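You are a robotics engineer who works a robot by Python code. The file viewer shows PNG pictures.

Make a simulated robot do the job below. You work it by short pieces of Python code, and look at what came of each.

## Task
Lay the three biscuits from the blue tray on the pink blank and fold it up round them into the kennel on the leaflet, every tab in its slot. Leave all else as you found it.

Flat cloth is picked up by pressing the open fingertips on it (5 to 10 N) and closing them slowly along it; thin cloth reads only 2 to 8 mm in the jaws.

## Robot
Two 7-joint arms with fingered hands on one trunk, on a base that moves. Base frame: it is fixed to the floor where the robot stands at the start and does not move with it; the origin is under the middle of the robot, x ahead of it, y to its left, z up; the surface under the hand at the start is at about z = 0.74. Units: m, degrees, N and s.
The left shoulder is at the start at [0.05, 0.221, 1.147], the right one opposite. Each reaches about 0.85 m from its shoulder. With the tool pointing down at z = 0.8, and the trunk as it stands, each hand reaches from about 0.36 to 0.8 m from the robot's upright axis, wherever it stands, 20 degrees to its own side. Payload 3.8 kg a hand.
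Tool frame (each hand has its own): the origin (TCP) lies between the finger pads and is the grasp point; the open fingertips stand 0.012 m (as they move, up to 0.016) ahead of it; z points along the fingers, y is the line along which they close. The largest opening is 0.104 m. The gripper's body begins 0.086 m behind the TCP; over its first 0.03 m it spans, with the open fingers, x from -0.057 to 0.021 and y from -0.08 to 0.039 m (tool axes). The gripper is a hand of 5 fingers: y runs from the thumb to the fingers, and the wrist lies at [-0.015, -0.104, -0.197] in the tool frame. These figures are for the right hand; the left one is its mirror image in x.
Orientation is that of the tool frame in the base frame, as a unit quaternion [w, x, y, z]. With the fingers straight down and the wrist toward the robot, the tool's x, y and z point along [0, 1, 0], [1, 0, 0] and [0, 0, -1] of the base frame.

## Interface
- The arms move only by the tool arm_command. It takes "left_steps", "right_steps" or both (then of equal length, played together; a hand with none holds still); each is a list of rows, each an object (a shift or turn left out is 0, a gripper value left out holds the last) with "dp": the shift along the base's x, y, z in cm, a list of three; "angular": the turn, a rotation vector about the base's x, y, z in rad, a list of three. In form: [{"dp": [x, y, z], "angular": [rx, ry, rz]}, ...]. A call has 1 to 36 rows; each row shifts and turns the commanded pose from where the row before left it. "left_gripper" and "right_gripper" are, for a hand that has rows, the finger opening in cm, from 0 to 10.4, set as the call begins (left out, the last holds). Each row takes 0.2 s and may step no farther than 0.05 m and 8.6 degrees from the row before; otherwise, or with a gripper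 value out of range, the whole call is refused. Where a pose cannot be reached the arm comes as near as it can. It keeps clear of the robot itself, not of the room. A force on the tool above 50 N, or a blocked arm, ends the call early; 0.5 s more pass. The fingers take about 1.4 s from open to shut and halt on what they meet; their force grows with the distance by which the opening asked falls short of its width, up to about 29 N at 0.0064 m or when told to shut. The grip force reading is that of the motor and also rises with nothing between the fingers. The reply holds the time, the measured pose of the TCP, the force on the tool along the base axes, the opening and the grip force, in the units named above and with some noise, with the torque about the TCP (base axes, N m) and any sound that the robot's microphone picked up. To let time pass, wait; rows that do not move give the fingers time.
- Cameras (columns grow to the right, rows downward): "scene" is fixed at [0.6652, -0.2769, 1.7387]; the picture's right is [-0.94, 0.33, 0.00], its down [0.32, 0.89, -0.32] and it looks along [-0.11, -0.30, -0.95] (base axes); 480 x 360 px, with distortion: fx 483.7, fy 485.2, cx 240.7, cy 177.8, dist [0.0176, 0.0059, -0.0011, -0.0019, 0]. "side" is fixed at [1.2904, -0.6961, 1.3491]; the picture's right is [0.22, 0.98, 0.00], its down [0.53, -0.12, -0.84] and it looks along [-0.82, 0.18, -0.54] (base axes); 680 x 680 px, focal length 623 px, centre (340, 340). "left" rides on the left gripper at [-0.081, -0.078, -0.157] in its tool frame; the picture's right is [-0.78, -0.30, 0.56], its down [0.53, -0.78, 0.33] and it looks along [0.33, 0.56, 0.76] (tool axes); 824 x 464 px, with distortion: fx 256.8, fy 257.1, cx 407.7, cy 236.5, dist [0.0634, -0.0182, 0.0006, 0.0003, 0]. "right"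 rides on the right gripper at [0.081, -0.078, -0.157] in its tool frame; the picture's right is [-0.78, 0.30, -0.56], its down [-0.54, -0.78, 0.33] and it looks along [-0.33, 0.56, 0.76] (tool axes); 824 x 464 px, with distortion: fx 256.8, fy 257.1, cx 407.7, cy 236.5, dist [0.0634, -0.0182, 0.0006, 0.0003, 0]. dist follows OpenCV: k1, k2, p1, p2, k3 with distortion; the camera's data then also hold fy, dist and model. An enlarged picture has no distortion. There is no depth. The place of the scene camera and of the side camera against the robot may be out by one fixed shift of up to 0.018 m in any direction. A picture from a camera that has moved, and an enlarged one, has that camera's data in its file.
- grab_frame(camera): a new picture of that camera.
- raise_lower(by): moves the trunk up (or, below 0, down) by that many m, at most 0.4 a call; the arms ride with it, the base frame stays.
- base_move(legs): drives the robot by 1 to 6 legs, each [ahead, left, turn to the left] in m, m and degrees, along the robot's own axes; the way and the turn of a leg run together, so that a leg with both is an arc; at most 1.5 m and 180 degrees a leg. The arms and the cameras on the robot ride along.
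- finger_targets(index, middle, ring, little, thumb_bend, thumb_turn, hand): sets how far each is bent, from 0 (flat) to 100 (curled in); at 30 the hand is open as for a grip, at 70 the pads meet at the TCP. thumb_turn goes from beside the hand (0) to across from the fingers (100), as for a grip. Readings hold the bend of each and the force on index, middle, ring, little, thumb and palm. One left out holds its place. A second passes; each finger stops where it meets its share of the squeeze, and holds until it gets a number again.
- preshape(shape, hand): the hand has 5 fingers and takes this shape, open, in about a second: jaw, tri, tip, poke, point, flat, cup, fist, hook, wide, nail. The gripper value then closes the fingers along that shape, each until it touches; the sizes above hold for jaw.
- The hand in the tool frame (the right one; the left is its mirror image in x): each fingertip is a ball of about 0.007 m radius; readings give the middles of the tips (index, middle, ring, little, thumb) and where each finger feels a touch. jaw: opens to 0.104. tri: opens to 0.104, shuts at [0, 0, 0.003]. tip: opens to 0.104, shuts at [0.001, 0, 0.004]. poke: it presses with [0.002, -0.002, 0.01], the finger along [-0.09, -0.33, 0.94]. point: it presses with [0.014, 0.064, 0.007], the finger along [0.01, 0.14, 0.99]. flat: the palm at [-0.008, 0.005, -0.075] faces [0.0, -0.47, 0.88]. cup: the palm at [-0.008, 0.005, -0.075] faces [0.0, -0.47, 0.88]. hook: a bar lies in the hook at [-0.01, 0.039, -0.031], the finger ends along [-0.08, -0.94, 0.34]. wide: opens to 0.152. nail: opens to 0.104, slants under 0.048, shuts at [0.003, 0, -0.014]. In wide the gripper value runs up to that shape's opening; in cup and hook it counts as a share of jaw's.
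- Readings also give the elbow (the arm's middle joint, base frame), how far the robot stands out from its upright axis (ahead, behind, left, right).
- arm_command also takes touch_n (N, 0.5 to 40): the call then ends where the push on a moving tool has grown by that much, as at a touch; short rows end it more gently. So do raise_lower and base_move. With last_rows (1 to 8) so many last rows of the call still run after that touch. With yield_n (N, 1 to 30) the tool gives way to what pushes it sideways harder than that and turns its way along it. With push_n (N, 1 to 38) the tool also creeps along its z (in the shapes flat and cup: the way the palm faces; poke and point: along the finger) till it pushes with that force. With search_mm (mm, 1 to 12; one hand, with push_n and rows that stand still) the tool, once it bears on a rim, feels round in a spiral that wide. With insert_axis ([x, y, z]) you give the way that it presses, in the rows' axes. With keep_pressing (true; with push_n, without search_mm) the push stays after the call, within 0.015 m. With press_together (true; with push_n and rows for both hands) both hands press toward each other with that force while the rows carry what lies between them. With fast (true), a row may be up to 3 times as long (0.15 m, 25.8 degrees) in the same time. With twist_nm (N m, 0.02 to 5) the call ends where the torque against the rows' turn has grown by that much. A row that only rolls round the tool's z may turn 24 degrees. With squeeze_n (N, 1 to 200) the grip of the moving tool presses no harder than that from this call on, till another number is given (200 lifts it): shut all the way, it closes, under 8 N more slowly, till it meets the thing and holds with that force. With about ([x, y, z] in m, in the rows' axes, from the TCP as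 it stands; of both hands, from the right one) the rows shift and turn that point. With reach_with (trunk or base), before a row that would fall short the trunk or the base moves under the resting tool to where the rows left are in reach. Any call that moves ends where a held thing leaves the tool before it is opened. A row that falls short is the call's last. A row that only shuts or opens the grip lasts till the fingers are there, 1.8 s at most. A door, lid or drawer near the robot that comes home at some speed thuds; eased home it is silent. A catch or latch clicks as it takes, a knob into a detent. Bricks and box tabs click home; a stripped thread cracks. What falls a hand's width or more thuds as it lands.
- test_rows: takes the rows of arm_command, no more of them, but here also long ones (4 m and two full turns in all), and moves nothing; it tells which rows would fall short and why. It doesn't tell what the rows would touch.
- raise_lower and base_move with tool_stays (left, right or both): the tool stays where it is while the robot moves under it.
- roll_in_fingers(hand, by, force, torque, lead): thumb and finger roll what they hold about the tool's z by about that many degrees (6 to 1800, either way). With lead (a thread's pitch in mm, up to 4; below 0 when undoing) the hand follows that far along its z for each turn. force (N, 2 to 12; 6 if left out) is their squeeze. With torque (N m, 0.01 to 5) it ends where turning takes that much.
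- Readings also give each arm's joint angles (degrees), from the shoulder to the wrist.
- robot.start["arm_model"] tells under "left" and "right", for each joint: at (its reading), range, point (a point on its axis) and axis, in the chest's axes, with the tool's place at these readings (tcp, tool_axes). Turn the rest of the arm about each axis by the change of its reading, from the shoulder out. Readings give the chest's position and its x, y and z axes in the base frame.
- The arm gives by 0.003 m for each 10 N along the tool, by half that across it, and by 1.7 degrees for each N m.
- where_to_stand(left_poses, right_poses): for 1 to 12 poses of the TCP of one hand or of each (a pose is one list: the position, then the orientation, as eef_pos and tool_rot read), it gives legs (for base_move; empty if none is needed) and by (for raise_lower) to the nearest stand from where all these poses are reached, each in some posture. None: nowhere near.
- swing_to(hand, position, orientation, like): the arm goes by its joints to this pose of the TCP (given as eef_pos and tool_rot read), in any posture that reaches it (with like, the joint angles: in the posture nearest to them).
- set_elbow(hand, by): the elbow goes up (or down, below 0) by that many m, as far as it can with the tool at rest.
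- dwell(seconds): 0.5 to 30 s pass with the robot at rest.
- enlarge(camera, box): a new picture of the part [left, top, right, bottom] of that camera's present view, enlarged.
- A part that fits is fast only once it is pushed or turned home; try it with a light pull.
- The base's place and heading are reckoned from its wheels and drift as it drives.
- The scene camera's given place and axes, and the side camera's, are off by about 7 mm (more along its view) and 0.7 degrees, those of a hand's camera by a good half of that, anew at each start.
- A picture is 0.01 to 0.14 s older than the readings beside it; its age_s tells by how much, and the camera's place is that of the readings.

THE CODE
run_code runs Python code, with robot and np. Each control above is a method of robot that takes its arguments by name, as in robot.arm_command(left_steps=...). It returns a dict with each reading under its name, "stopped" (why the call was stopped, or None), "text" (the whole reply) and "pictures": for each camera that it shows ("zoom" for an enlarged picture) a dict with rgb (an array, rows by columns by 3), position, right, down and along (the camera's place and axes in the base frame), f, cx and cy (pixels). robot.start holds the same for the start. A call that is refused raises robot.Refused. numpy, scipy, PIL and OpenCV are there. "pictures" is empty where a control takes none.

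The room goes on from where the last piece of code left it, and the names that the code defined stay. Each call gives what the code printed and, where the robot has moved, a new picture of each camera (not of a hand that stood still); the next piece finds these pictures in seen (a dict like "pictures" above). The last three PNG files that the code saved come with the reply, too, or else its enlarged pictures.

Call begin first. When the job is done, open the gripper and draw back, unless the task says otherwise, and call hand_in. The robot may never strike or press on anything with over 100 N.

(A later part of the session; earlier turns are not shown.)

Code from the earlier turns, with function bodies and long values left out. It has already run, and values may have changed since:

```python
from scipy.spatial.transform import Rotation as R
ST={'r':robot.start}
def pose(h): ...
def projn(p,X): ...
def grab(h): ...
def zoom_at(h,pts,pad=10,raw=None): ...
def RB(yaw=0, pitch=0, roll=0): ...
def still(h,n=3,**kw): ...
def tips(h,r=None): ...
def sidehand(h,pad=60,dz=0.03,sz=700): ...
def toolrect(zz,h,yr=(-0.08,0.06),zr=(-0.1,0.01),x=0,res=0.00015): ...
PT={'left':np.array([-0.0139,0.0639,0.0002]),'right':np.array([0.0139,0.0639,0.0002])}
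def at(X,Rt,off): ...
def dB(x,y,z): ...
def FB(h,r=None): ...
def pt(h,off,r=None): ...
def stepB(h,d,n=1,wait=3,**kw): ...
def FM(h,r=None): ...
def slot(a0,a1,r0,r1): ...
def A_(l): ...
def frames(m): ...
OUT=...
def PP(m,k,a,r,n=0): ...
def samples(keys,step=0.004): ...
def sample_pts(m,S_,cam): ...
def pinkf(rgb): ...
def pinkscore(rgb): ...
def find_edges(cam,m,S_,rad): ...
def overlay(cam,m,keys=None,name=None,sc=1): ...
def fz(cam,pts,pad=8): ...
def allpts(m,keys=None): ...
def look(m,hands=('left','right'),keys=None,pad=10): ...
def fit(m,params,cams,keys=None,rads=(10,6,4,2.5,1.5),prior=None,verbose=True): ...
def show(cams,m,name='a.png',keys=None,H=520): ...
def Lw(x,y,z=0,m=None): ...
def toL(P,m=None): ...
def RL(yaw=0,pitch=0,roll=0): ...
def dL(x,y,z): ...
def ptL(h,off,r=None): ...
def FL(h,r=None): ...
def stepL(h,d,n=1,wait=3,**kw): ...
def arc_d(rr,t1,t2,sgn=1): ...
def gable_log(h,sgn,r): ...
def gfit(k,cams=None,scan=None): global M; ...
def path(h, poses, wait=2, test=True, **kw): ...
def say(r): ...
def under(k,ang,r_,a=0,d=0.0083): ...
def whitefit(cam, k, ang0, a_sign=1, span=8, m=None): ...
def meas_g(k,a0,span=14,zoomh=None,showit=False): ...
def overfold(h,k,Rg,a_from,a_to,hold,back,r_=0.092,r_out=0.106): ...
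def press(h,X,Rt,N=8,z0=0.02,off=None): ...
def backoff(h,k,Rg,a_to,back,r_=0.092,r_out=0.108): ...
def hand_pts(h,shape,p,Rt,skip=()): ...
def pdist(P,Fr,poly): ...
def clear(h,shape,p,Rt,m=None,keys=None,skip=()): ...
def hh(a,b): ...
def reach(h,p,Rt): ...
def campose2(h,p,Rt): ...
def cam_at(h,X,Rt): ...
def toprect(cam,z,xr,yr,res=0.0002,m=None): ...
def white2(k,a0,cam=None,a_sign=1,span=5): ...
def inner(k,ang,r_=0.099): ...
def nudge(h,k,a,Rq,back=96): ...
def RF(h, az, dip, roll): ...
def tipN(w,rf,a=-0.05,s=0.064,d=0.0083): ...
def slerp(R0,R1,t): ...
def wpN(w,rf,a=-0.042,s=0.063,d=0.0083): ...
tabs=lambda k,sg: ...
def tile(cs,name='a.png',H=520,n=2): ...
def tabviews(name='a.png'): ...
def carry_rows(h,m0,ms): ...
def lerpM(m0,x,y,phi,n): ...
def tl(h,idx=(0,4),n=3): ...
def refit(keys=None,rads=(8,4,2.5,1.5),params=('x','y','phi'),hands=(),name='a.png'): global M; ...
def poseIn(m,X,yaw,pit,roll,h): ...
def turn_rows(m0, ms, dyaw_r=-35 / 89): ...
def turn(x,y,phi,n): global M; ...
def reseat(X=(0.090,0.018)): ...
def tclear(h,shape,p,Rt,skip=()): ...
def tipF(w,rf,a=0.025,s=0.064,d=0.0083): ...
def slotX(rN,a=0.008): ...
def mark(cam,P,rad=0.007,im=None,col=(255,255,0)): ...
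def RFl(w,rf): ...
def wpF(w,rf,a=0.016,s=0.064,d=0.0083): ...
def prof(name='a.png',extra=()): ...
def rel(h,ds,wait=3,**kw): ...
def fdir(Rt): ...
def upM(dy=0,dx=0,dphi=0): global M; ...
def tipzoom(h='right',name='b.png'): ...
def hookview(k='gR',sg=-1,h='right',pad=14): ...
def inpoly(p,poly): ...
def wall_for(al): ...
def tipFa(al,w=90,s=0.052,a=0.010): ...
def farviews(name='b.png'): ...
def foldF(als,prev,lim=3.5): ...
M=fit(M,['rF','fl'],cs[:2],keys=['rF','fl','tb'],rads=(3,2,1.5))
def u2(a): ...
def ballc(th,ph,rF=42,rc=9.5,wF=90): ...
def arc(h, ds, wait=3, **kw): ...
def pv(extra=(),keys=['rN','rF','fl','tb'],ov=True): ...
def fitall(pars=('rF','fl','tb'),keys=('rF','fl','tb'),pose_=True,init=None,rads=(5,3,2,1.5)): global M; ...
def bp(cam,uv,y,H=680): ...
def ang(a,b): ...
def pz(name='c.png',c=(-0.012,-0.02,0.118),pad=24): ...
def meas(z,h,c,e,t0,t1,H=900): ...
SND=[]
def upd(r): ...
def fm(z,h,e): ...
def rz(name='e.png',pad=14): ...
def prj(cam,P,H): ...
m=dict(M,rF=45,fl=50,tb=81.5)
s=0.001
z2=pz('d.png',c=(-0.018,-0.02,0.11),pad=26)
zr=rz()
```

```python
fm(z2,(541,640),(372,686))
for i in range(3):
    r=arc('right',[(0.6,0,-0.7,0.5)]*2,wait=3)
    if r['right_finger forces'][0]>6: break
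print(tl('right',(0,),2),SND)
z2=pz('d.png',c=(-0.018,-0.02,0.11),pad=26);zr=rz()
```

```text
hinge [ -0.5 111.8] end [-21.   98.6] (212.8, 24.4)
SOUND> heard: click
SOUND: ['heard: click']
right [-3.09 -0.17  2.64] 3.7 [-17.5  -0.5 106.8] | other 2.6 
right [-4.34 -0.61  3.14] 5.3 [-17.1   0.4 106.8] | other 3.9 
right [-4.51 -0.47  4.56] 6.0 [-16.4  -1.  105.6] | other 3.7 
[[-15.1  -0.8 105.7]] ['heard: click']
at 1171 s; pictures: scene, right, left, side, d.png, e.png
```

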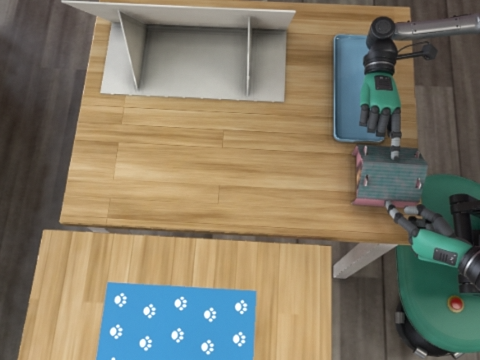

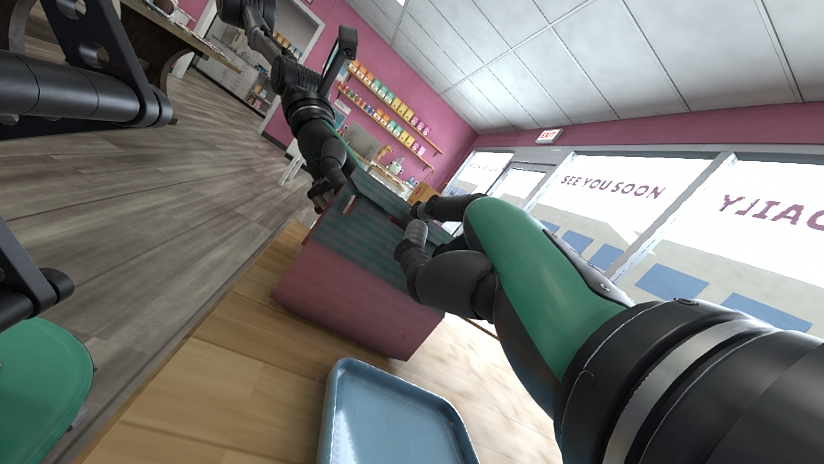

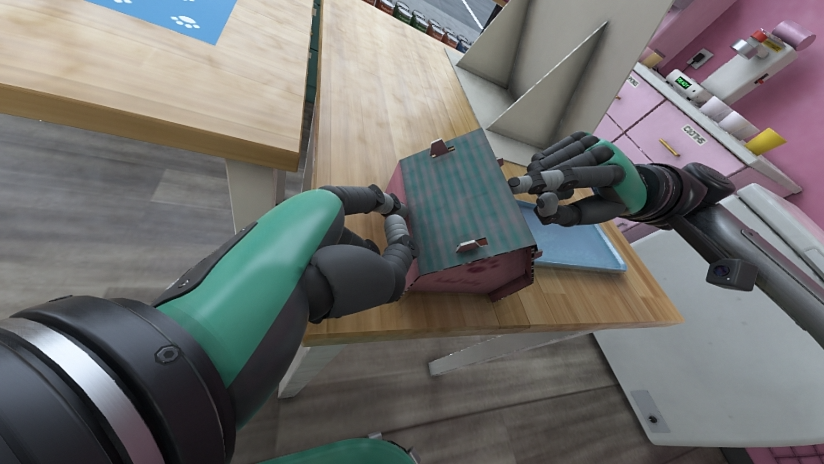

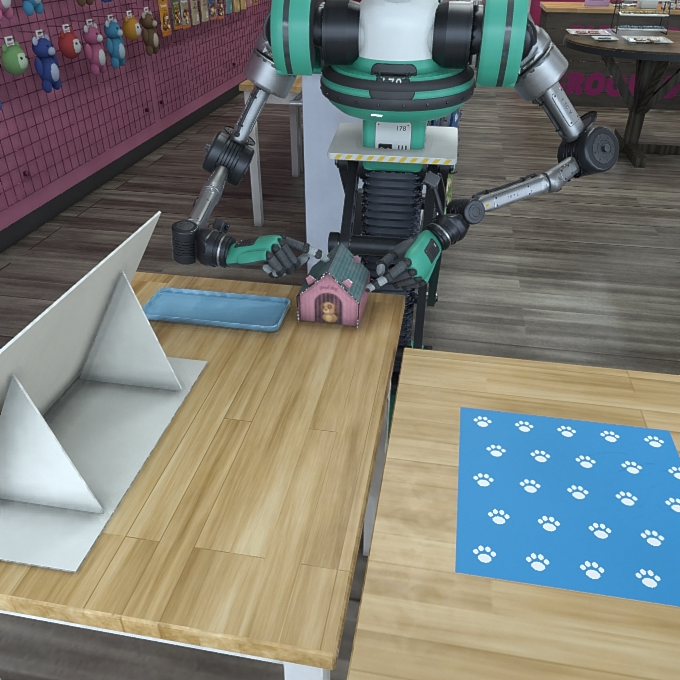

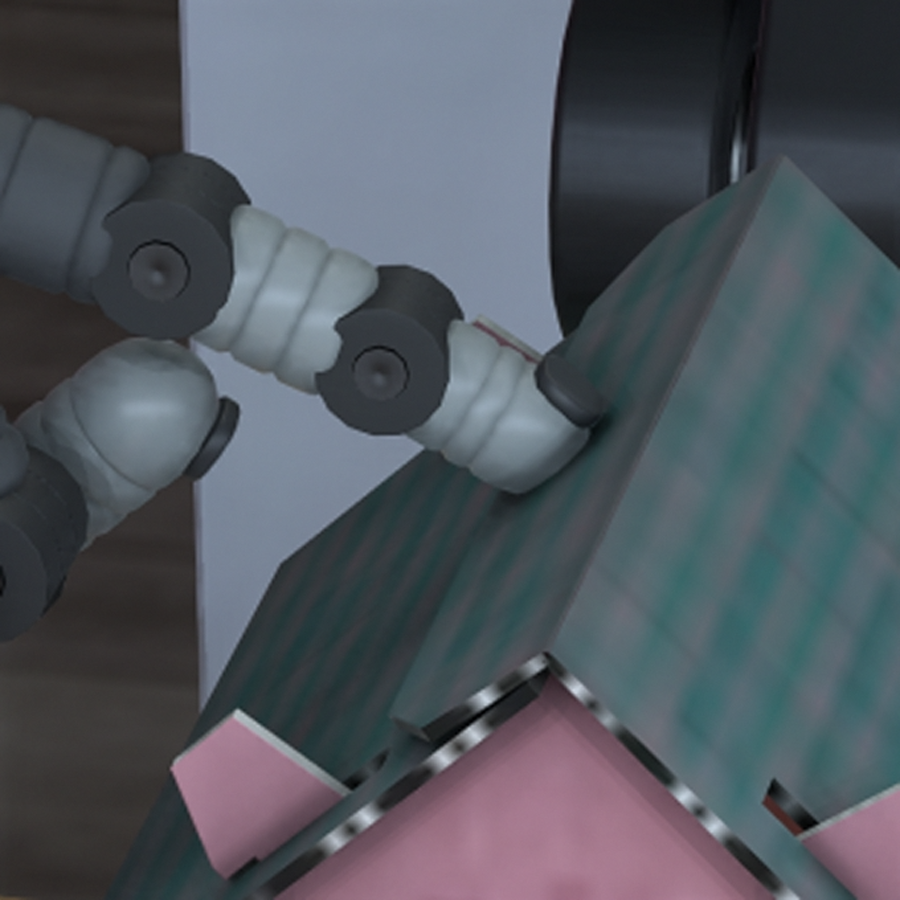

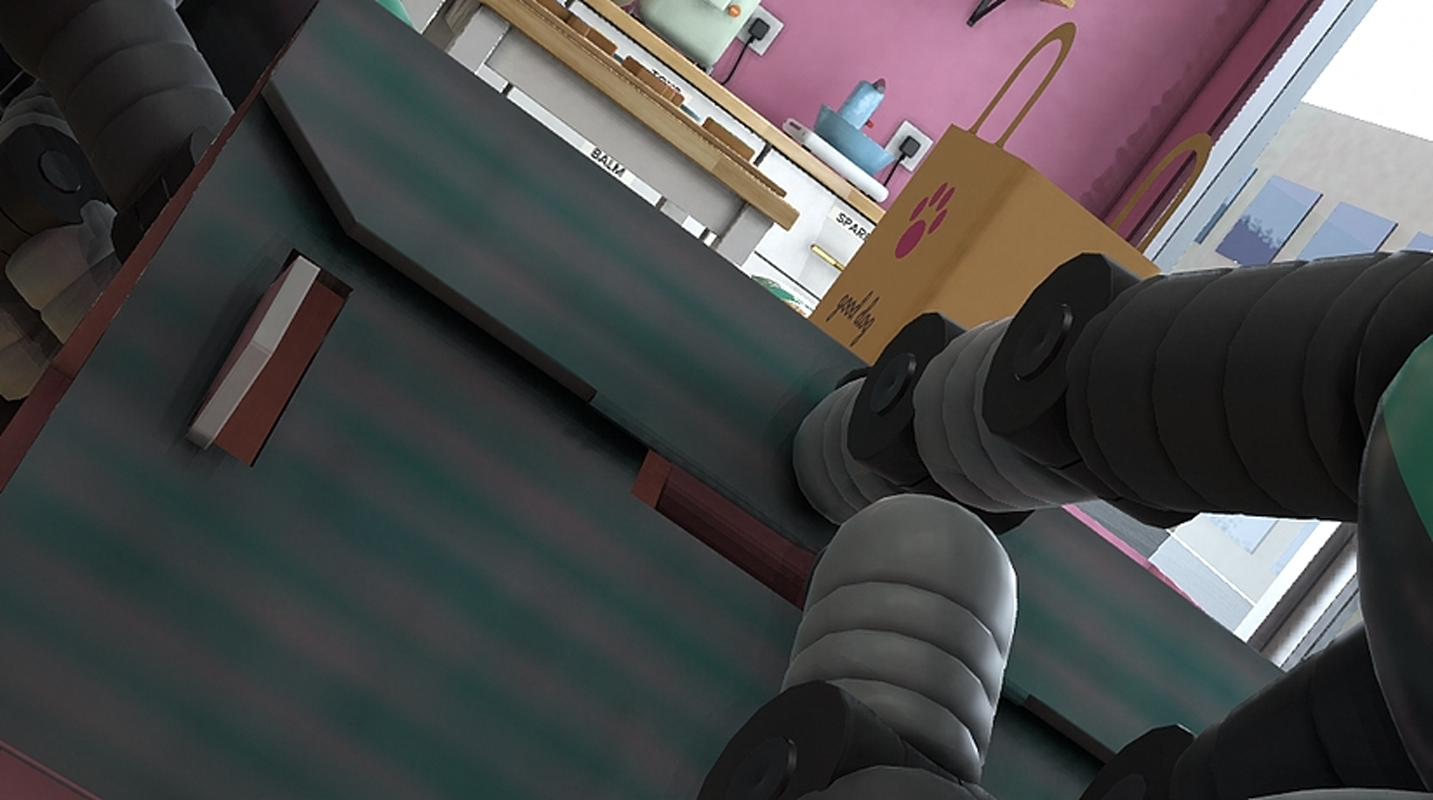

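```python
upd(robot.dwell(seconds=6))
arc('right',[(-0.8,0,0.8,0)]*4+[(-2,0,2,0)]*6,wait=3)
upd(robot.dwell(seconds=2))
print(tl('right',(0,),1),tl('left',(0,),1),ST['r']['left_finger forces'],SND)
z2=pz('d.png',c=(-0.01,-0.03,0.10),pad=36);zr=rz()
```

```text
right [-0.01  0.12  0.45] 0.0 [-29.3  -1.1 117. ] | other 0.0 
[[-29.2  -1.1 117. ]] [[61.3  2.2 52. ]] [0.1, 0.1, 0.0, 0.0, 0.0, 0.0] ['heard: click']
at 1183 s; pictures: scene, right, left, side, d.png, e.png
```

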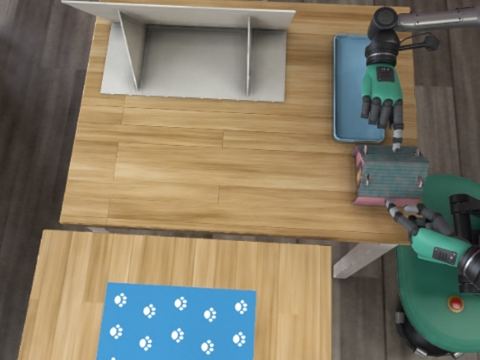

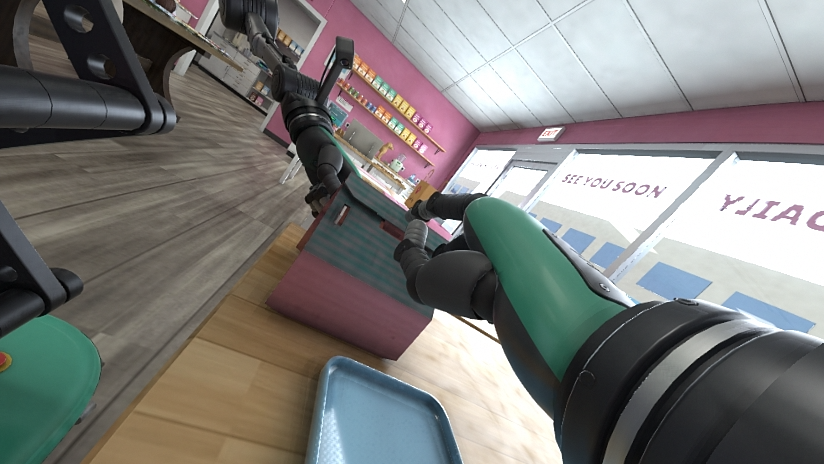

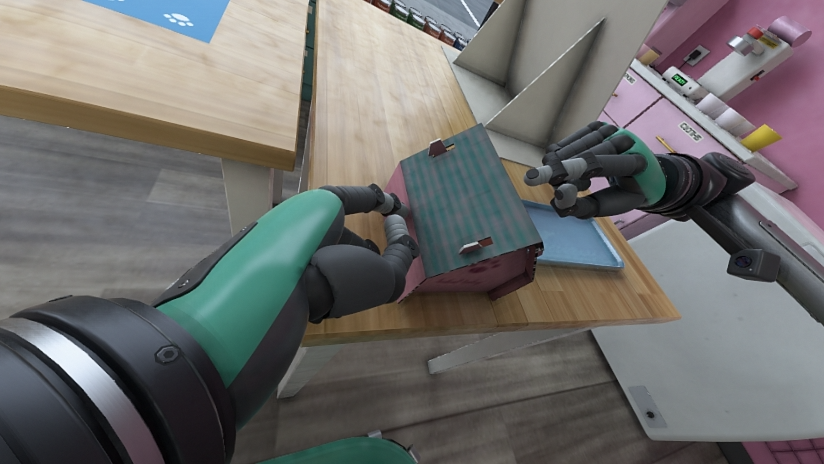

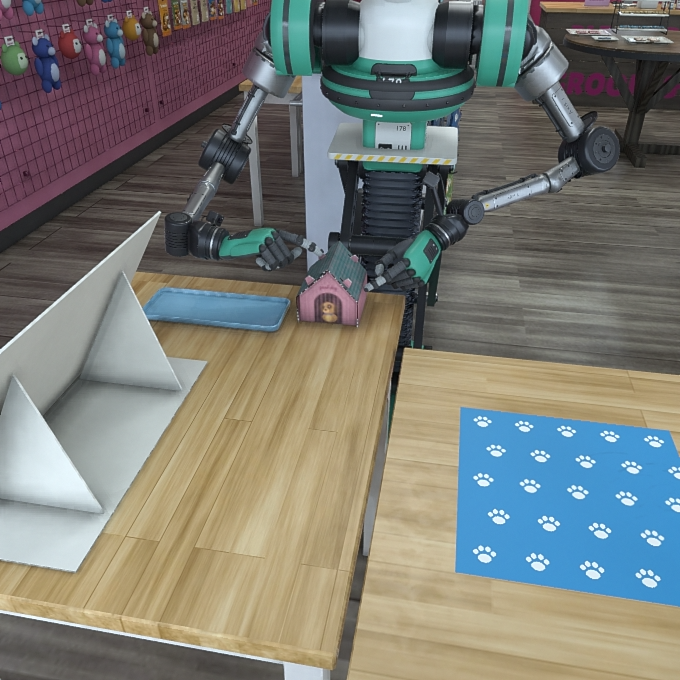

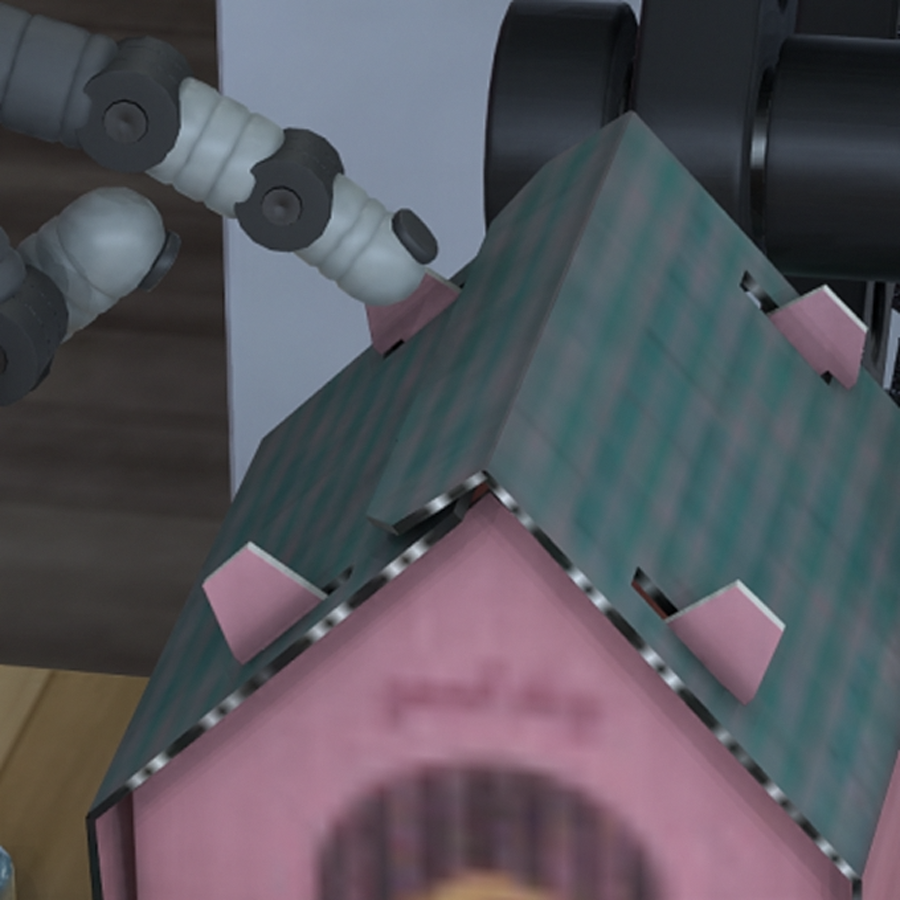

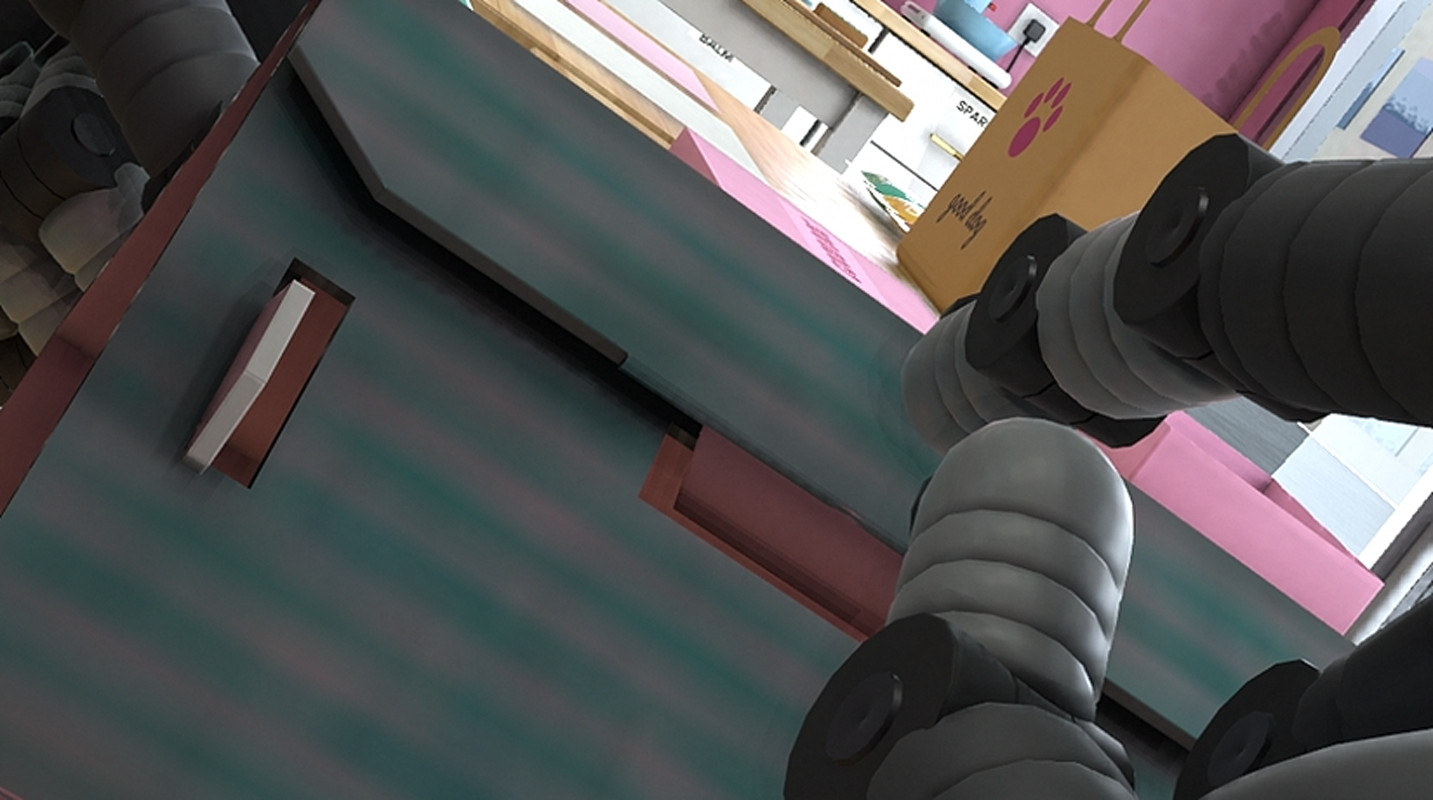

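```python
fm(z2,(486,471),(371,516))
M.update(rF=42.4,fl=80,tb=81.5)
path('right',[at(Lw(-0.045,0,0.135),RL(0,30),PT['right']),at(Lw(-0.035,-0.03,0.175),RL(0,5),PT['right'])],wait=3,_step=0.008,touch_n=3)
cs=upM()
raw=grab('right')[1]
s=0.001
za=zoom_at('right',[PP(M,'rN',50*s,20*s,-8*s),PP(M,'rN',50*s,55*s,-8*s),PP(M,'rN',62*s,35*s,0),PP(M,'rN',38*s,35*s,0)],pad=8,raw=raw)
zb=zoom_at('right',[PP(M,'rN',20*s,45*s,0),PP(M,'rN',-20*s,45*s,0),PP(M,'rN',20*s,70*s,0),PP(M,'rN',-20*s,70*s,0)],pad=8,raw=raw)
tile([za,zb],H=640,name='d.png');tile(cs,H=600,name='e.png')
```

```text
hinge [  0.7 114.5] end [-18.8  99.6] (217.5, 24.5)
fit {'x': np.float64(-184.33), 'y': np.float64(-30.81), 'phi': np.float64(84.37)} [61, 21]
at 1188 s; pictures: scene, right, side, e.png
```

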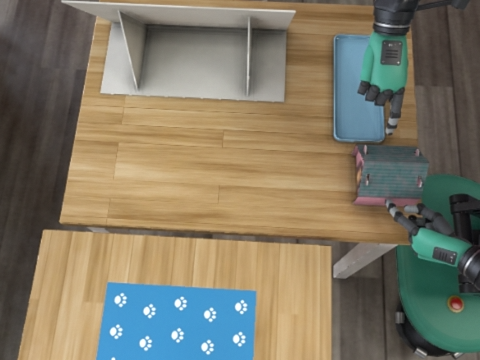

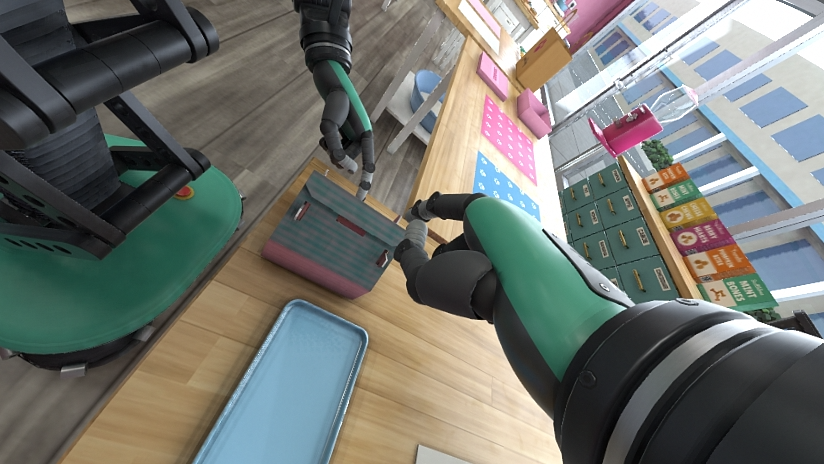

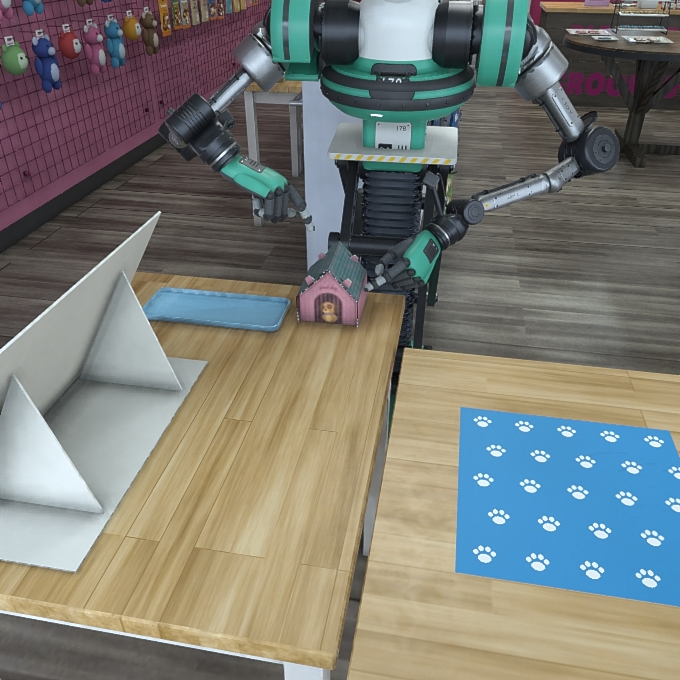

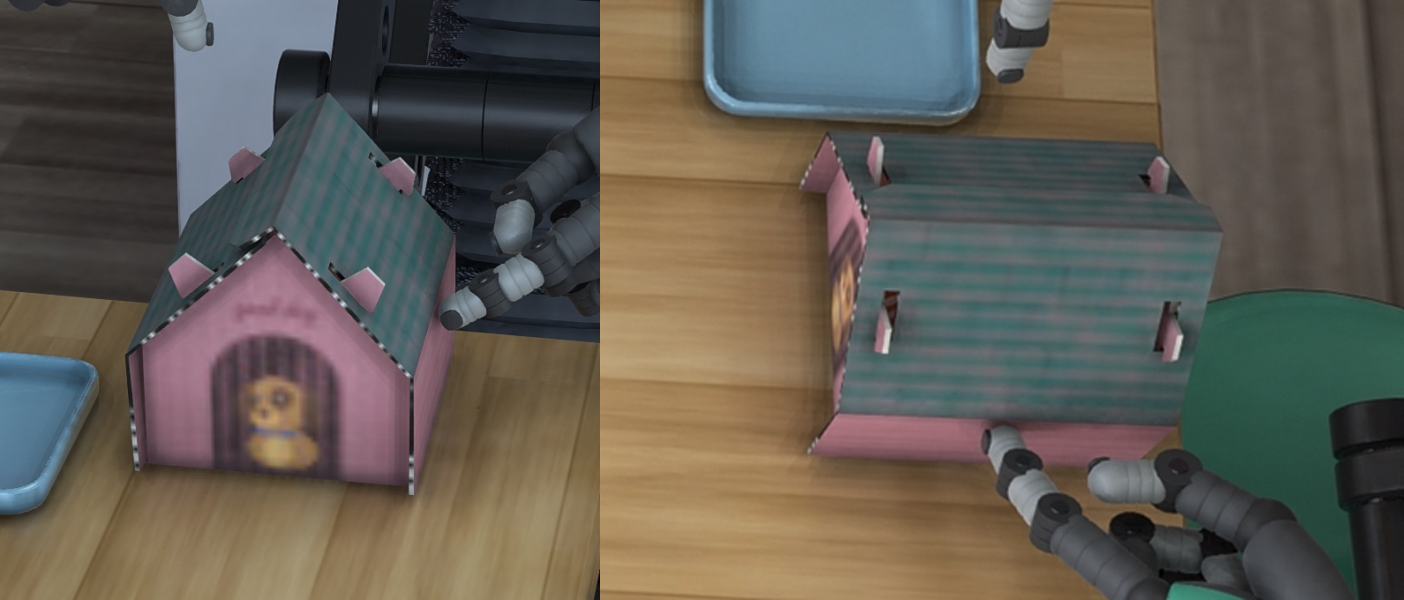

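```python
zc=zoom_at('right',[PP(M,'rN',-50*s,20*s,-8*s),PP(M,'rN',-50*s,55*s,-8*s),PP(M,'rN',-62*s,35*s,0),PP(M,'rN',-38*s,35*s,0)],pad=8,raw=raw)
tile([za,zb,zc],H=480,name='d.png',n=3)
hs=[fz('side',[PP(M,k,a*s,36*s,-4*s)],11) for k,a in(('rN',50),('rF',50),('rN',-50),('rF',-50))]
tile(hs,H=480,name='e.png',n=2)
```

```text
at 1188 s; pictures: e.png
```

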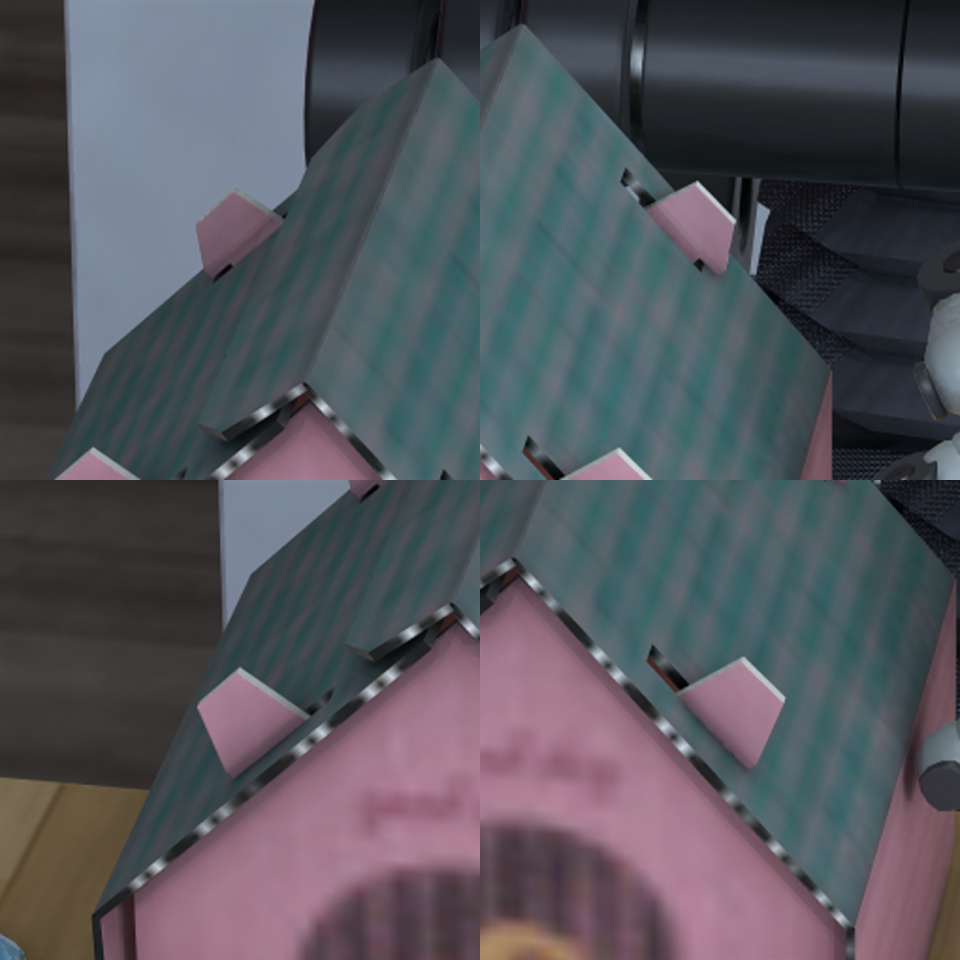

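View /workdir/runs/start0/d.png

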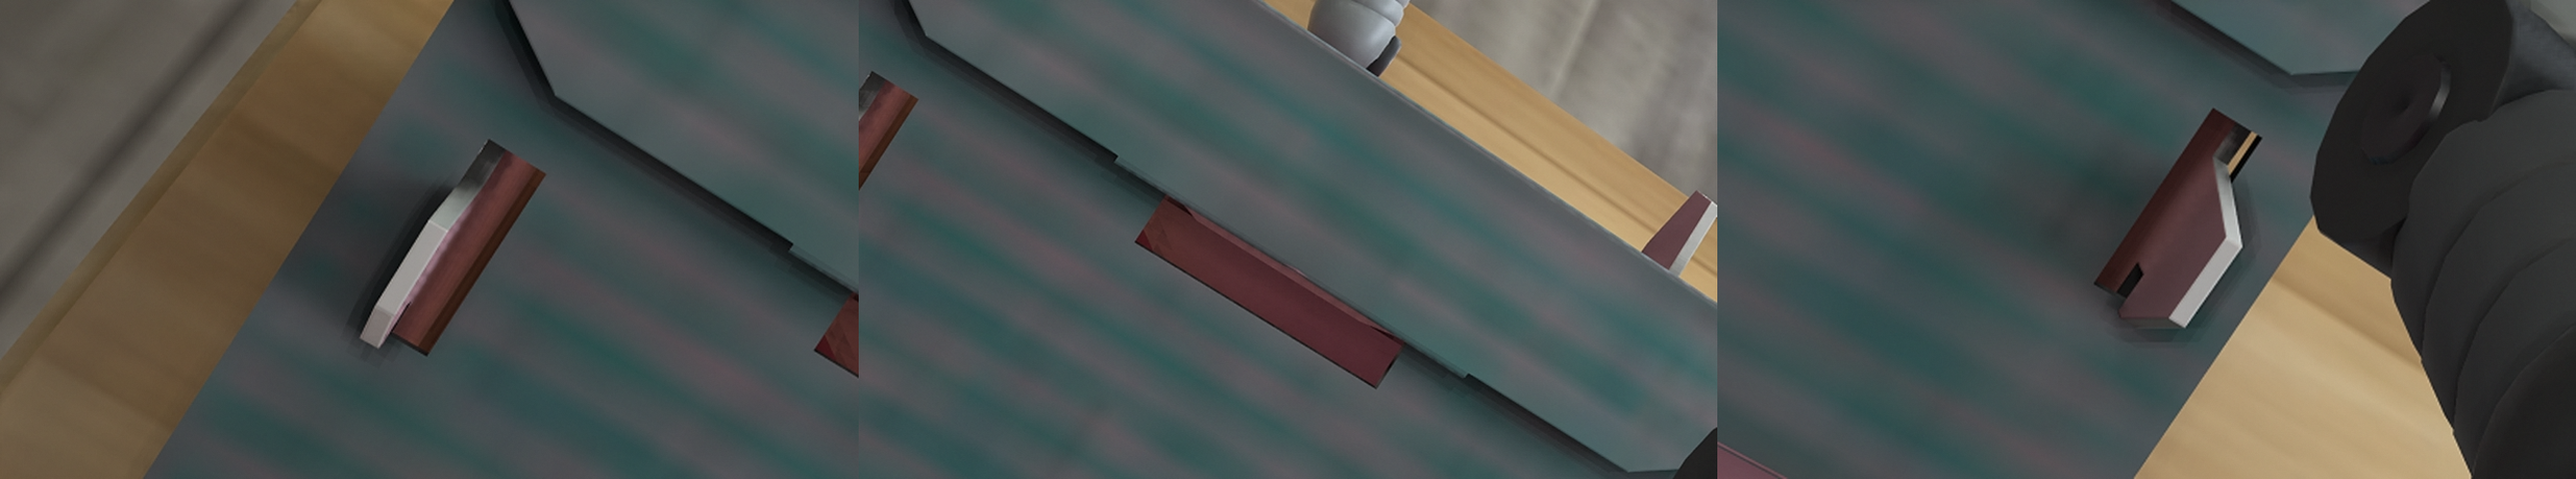

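```python
z2=fz('side',[Lw(-0.055,-0.06,0.03)],22);z3=fz('side',[Lw(0.055,-0.06,0.03)],22)
tile([z2,z3],H=800,name='e.png')
```

```text
at 1188 s; pictures: e.png
```

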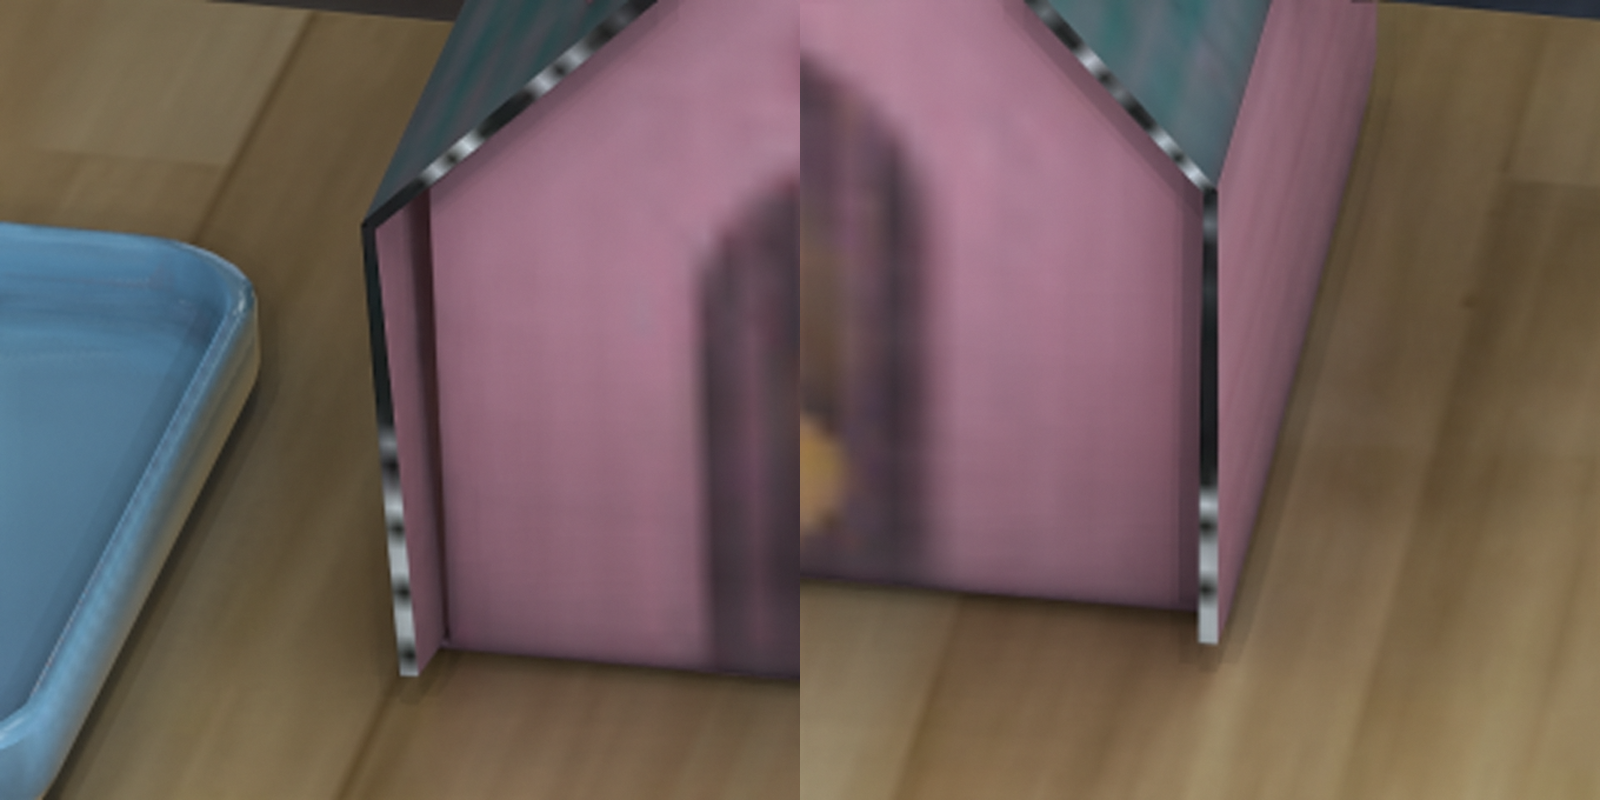

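```python
a,b=bp(z2,(409,675),-62,800),bp(z2,(369,226),-62,800);print('near',a,b,ang(a,b))
a,b=bp(z3,(408,642),-62,800),bp(z3,(410,192),-62,800);print('far',a,b,ang(a,b))
a,b=bp(z2,(449,640),-51,800),bp(z2,(430,190),-51,800);print('gable edge',a,b,ang(a,b))
m=dict(M)
for name,Rt,X in[('RF dip30',RF('right',-3,30,8),Lw(-0.064,0,0.050)),('RL 35',RL(0,35),Lw(-0.064,0,0.050)),('RL 25',RL(0,25),Lw(-0.064,0,0.052)),('roof RL35',RL(0,35),Lw(-0.0505,0,0.070))]:
    p,_=at(X,Rt,PT['right'])
    print(name,sorted(clear('right','point',p,Rt,m,['fl','rN','gL','gR','wN'],skip=(19,)).items(),key=lambda k:k[1])[:3],tclear('right','point',p,Rt),reach('right',p,Rt))
```

```text
near [-55.4719  -0.2168] [-57.7128  52.1307] (92.5, 52.4)
far [56.284   2.7746] [55.6139 54.7432] (90.7, 52.0)
gable edge [-54.2262  -2.3836] [-54.3894  50.6696] (90.2, 53.1)
RF dip30 [('rN', (14.1, 18)), ('wN', (14.1, 18)), ('table', (21.0, 6))] {'table': 18.5, 't2': 227.0, 'tray': 36.4, 'leaf': 229.8} 0.349
RL 35 [('rN', (13.0, 18)), ('wN', (13.0, 18)), ('table', (34.4, 1))] {'table': 31.9, 't2': 227.2, 'tray': 18.9, 'leaf': 145.3} 0.525
RL 25 [('rN', (12.9, 18)), ('wN', (12.9, 18)), ('gL', (46.9, 18))] {'table': 44.5, 't2': 227.6, 'tray': 34.7, 'leaf': 146.7} 0.495
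roof RL35 [('rN', (15.0, 18)), ('wN', (20.1, 18)), ('fl', (36.7, 18))] {'table': 51.9, 't2': 220.7, 'tray': 38.9, 'leaf': 147.5} 0.51
at 1188 s; pictures: none, as the robot has not moved
```

```python
M.update(wN=87.5)
Rw=RF('right',-3,30,8)
R0=pose('right')[1]
wps=[at(Lw(-0.06,-0.02,0.18),R0,PT['right'])]
from scipy.spatial.transform import Slerp
sl=Slerp([0,1],R.concatenate([R0,Rw]))
for t in(0.33,0.66,1): wps.append(at(Lw(-0.06-0.025*t,-0.02+0.02*t,0.18-0.04*t),sl(t),PT['right']))
wps+=[at(Lw(-0.082,0,0.08),Rw,PT['right']),at(Lw(-0.074,0,0.051),Rw,PT['right'])]
for p,Rt in wps: print(sorted(clear('right','point',p,Rt,M,['fl','rN','gL','gR','wN']).items(),key=lambda k:k[1])[:1],tclear('right','point',p,Rt),reach('right',p,Rt))
path('right',wps,wait=3,_step=0.01,touch_n=4)
print(tl('right',(0,),3),tl('left',(0,),2));F0=FL('right');F0L=FL('left')
z=fz('side',[Lw(0,0,0.06)],75);tile([z],H=800,name='e.png',n=1)
```

```text
[('rN', (76.5, 19))] {'table': 172.7, 't2': 274.9, 'tray': 161.8, 'leaf': 131.3} 0.426
[('rN', (72.3, 19))] {'table': 159.4, 't2': 274.8, 'tray': 147.7, 'leaf': 145.8} 0.395
[('fl', (70.1, 19))] {'table': 128.5, 't2': 275.6, 'tray': 115.5, 'leaf': 196.1} 0.344
[('rN', (67.9, 19))] {'table': 108.5, 't2': 277.5, 'tray': 107.5, 'leaf': 222.7} 0.283
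[('rN', (27.5, 19))] {'table': 48.5, 't2': 250.7, 'tray': 58.5, 'leaf': 223.6} 0.328
[('wN', (8.3, 19))] {'table': 19.5, 't2': 236.1, 'tray': 33.8, 'leaf': 226.2} 0.35
[[-74.2   0.9  50.2]] [[61.5  3.  52. ]]
at 1202 s; pictures: scene, right, side, e.png
```

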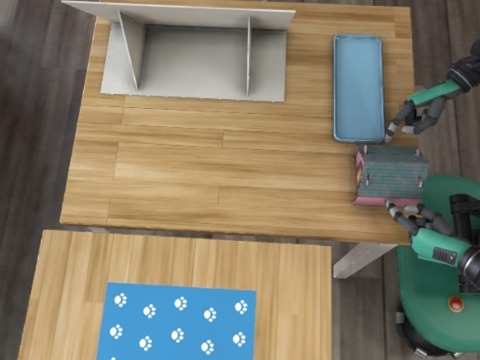

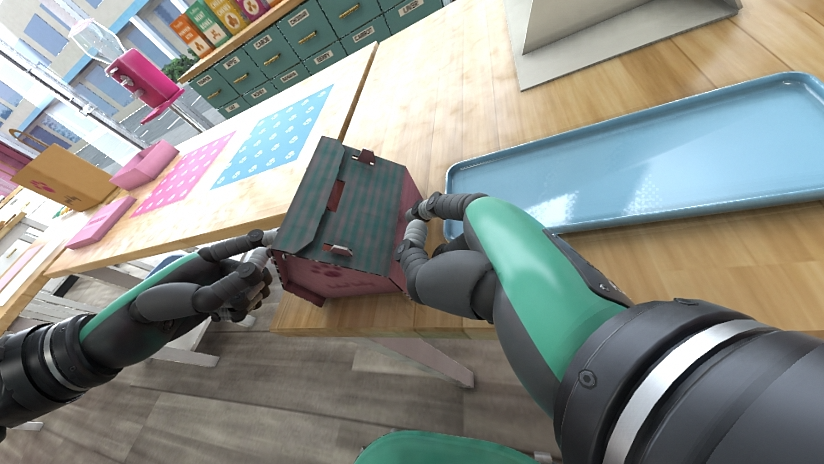

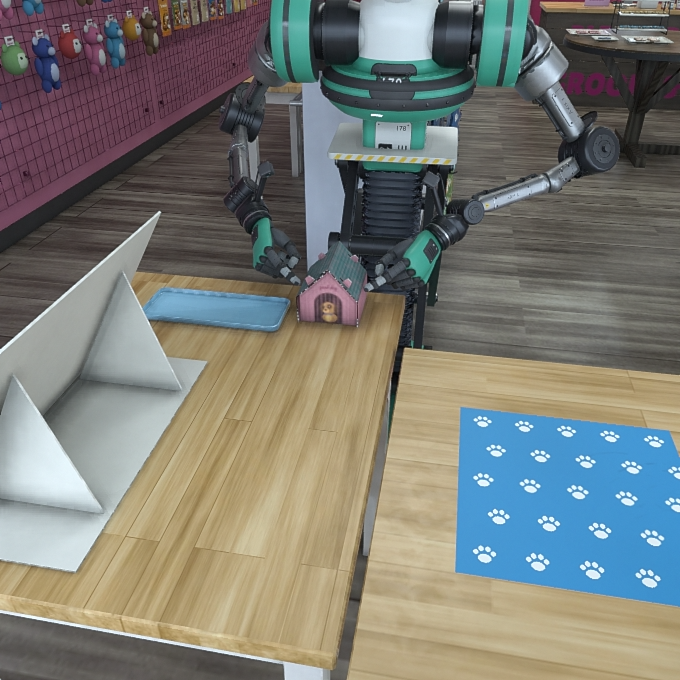

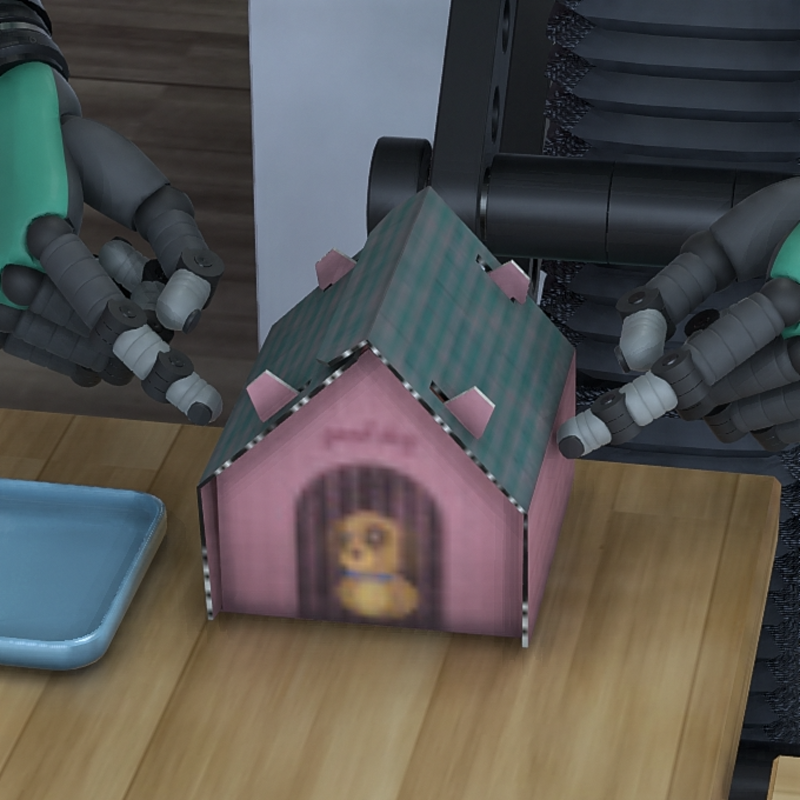

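```python
rel('right',[(2,0.4,0.3)]*4,wait=2)
for i in range(9):
    r=rel('right',[(1,0,0)],wait=3)
    if r['right_finger forces'][0]>3.0: break
z2=fz('side',[Lw(-0.055,-0.06,0.03)],22)
def nh():
    raw=grab('right')[1]
    return [zoom_at('right',[PP(M,'rN',sg*50*s,20*s,-8*s),PP(M,'rN',sg*50*s,55*s,-8*s),PP(M,'rN',sg*62*s,35*s,0),PP(M,'rN',sg*38*s,35*s,0)],pad=6,raw=raw) for sg in(1,-1)]
Z=nh();tile([z2],H=800,name='e.png',n=1);tile(Z,H=520,name='d.png');print(SND)
```

```text
right [-0.23 -0.04  0.16] 0.3 [-65.3   0.8  53.9] | other 0.0 
right [0.05 0.4  0.26] 0.3 [-64.7   1.2  54. ] | other 0.2 
right [-0.36 -0.1   0.36] 0.0 [-63.9   1.7  51.9] | other 0.2 
right [-0.36 -0.36  0.62] 0.4 [-62.5   1.7  52.6] | other 0.1 
right [-0.18 -0.22  0.45] 0.4 [-62.4   0.9  53. ] | other 0.2 
right [-0.93 -0.33  0.35] 1.1 [-60.5   1.3  52.1] | other 1.2 
right [-1.82  0.02  0.92] 2.0 [-59.5   1.4  52. ] | other 1.8 
right [-3.35 -0.13  0.54] 3.3 [-58.7   1.   53. ] | other 3.2 
['heard: click']
at 1211 s; pictures: scene, right, side, e.png, d.png
```

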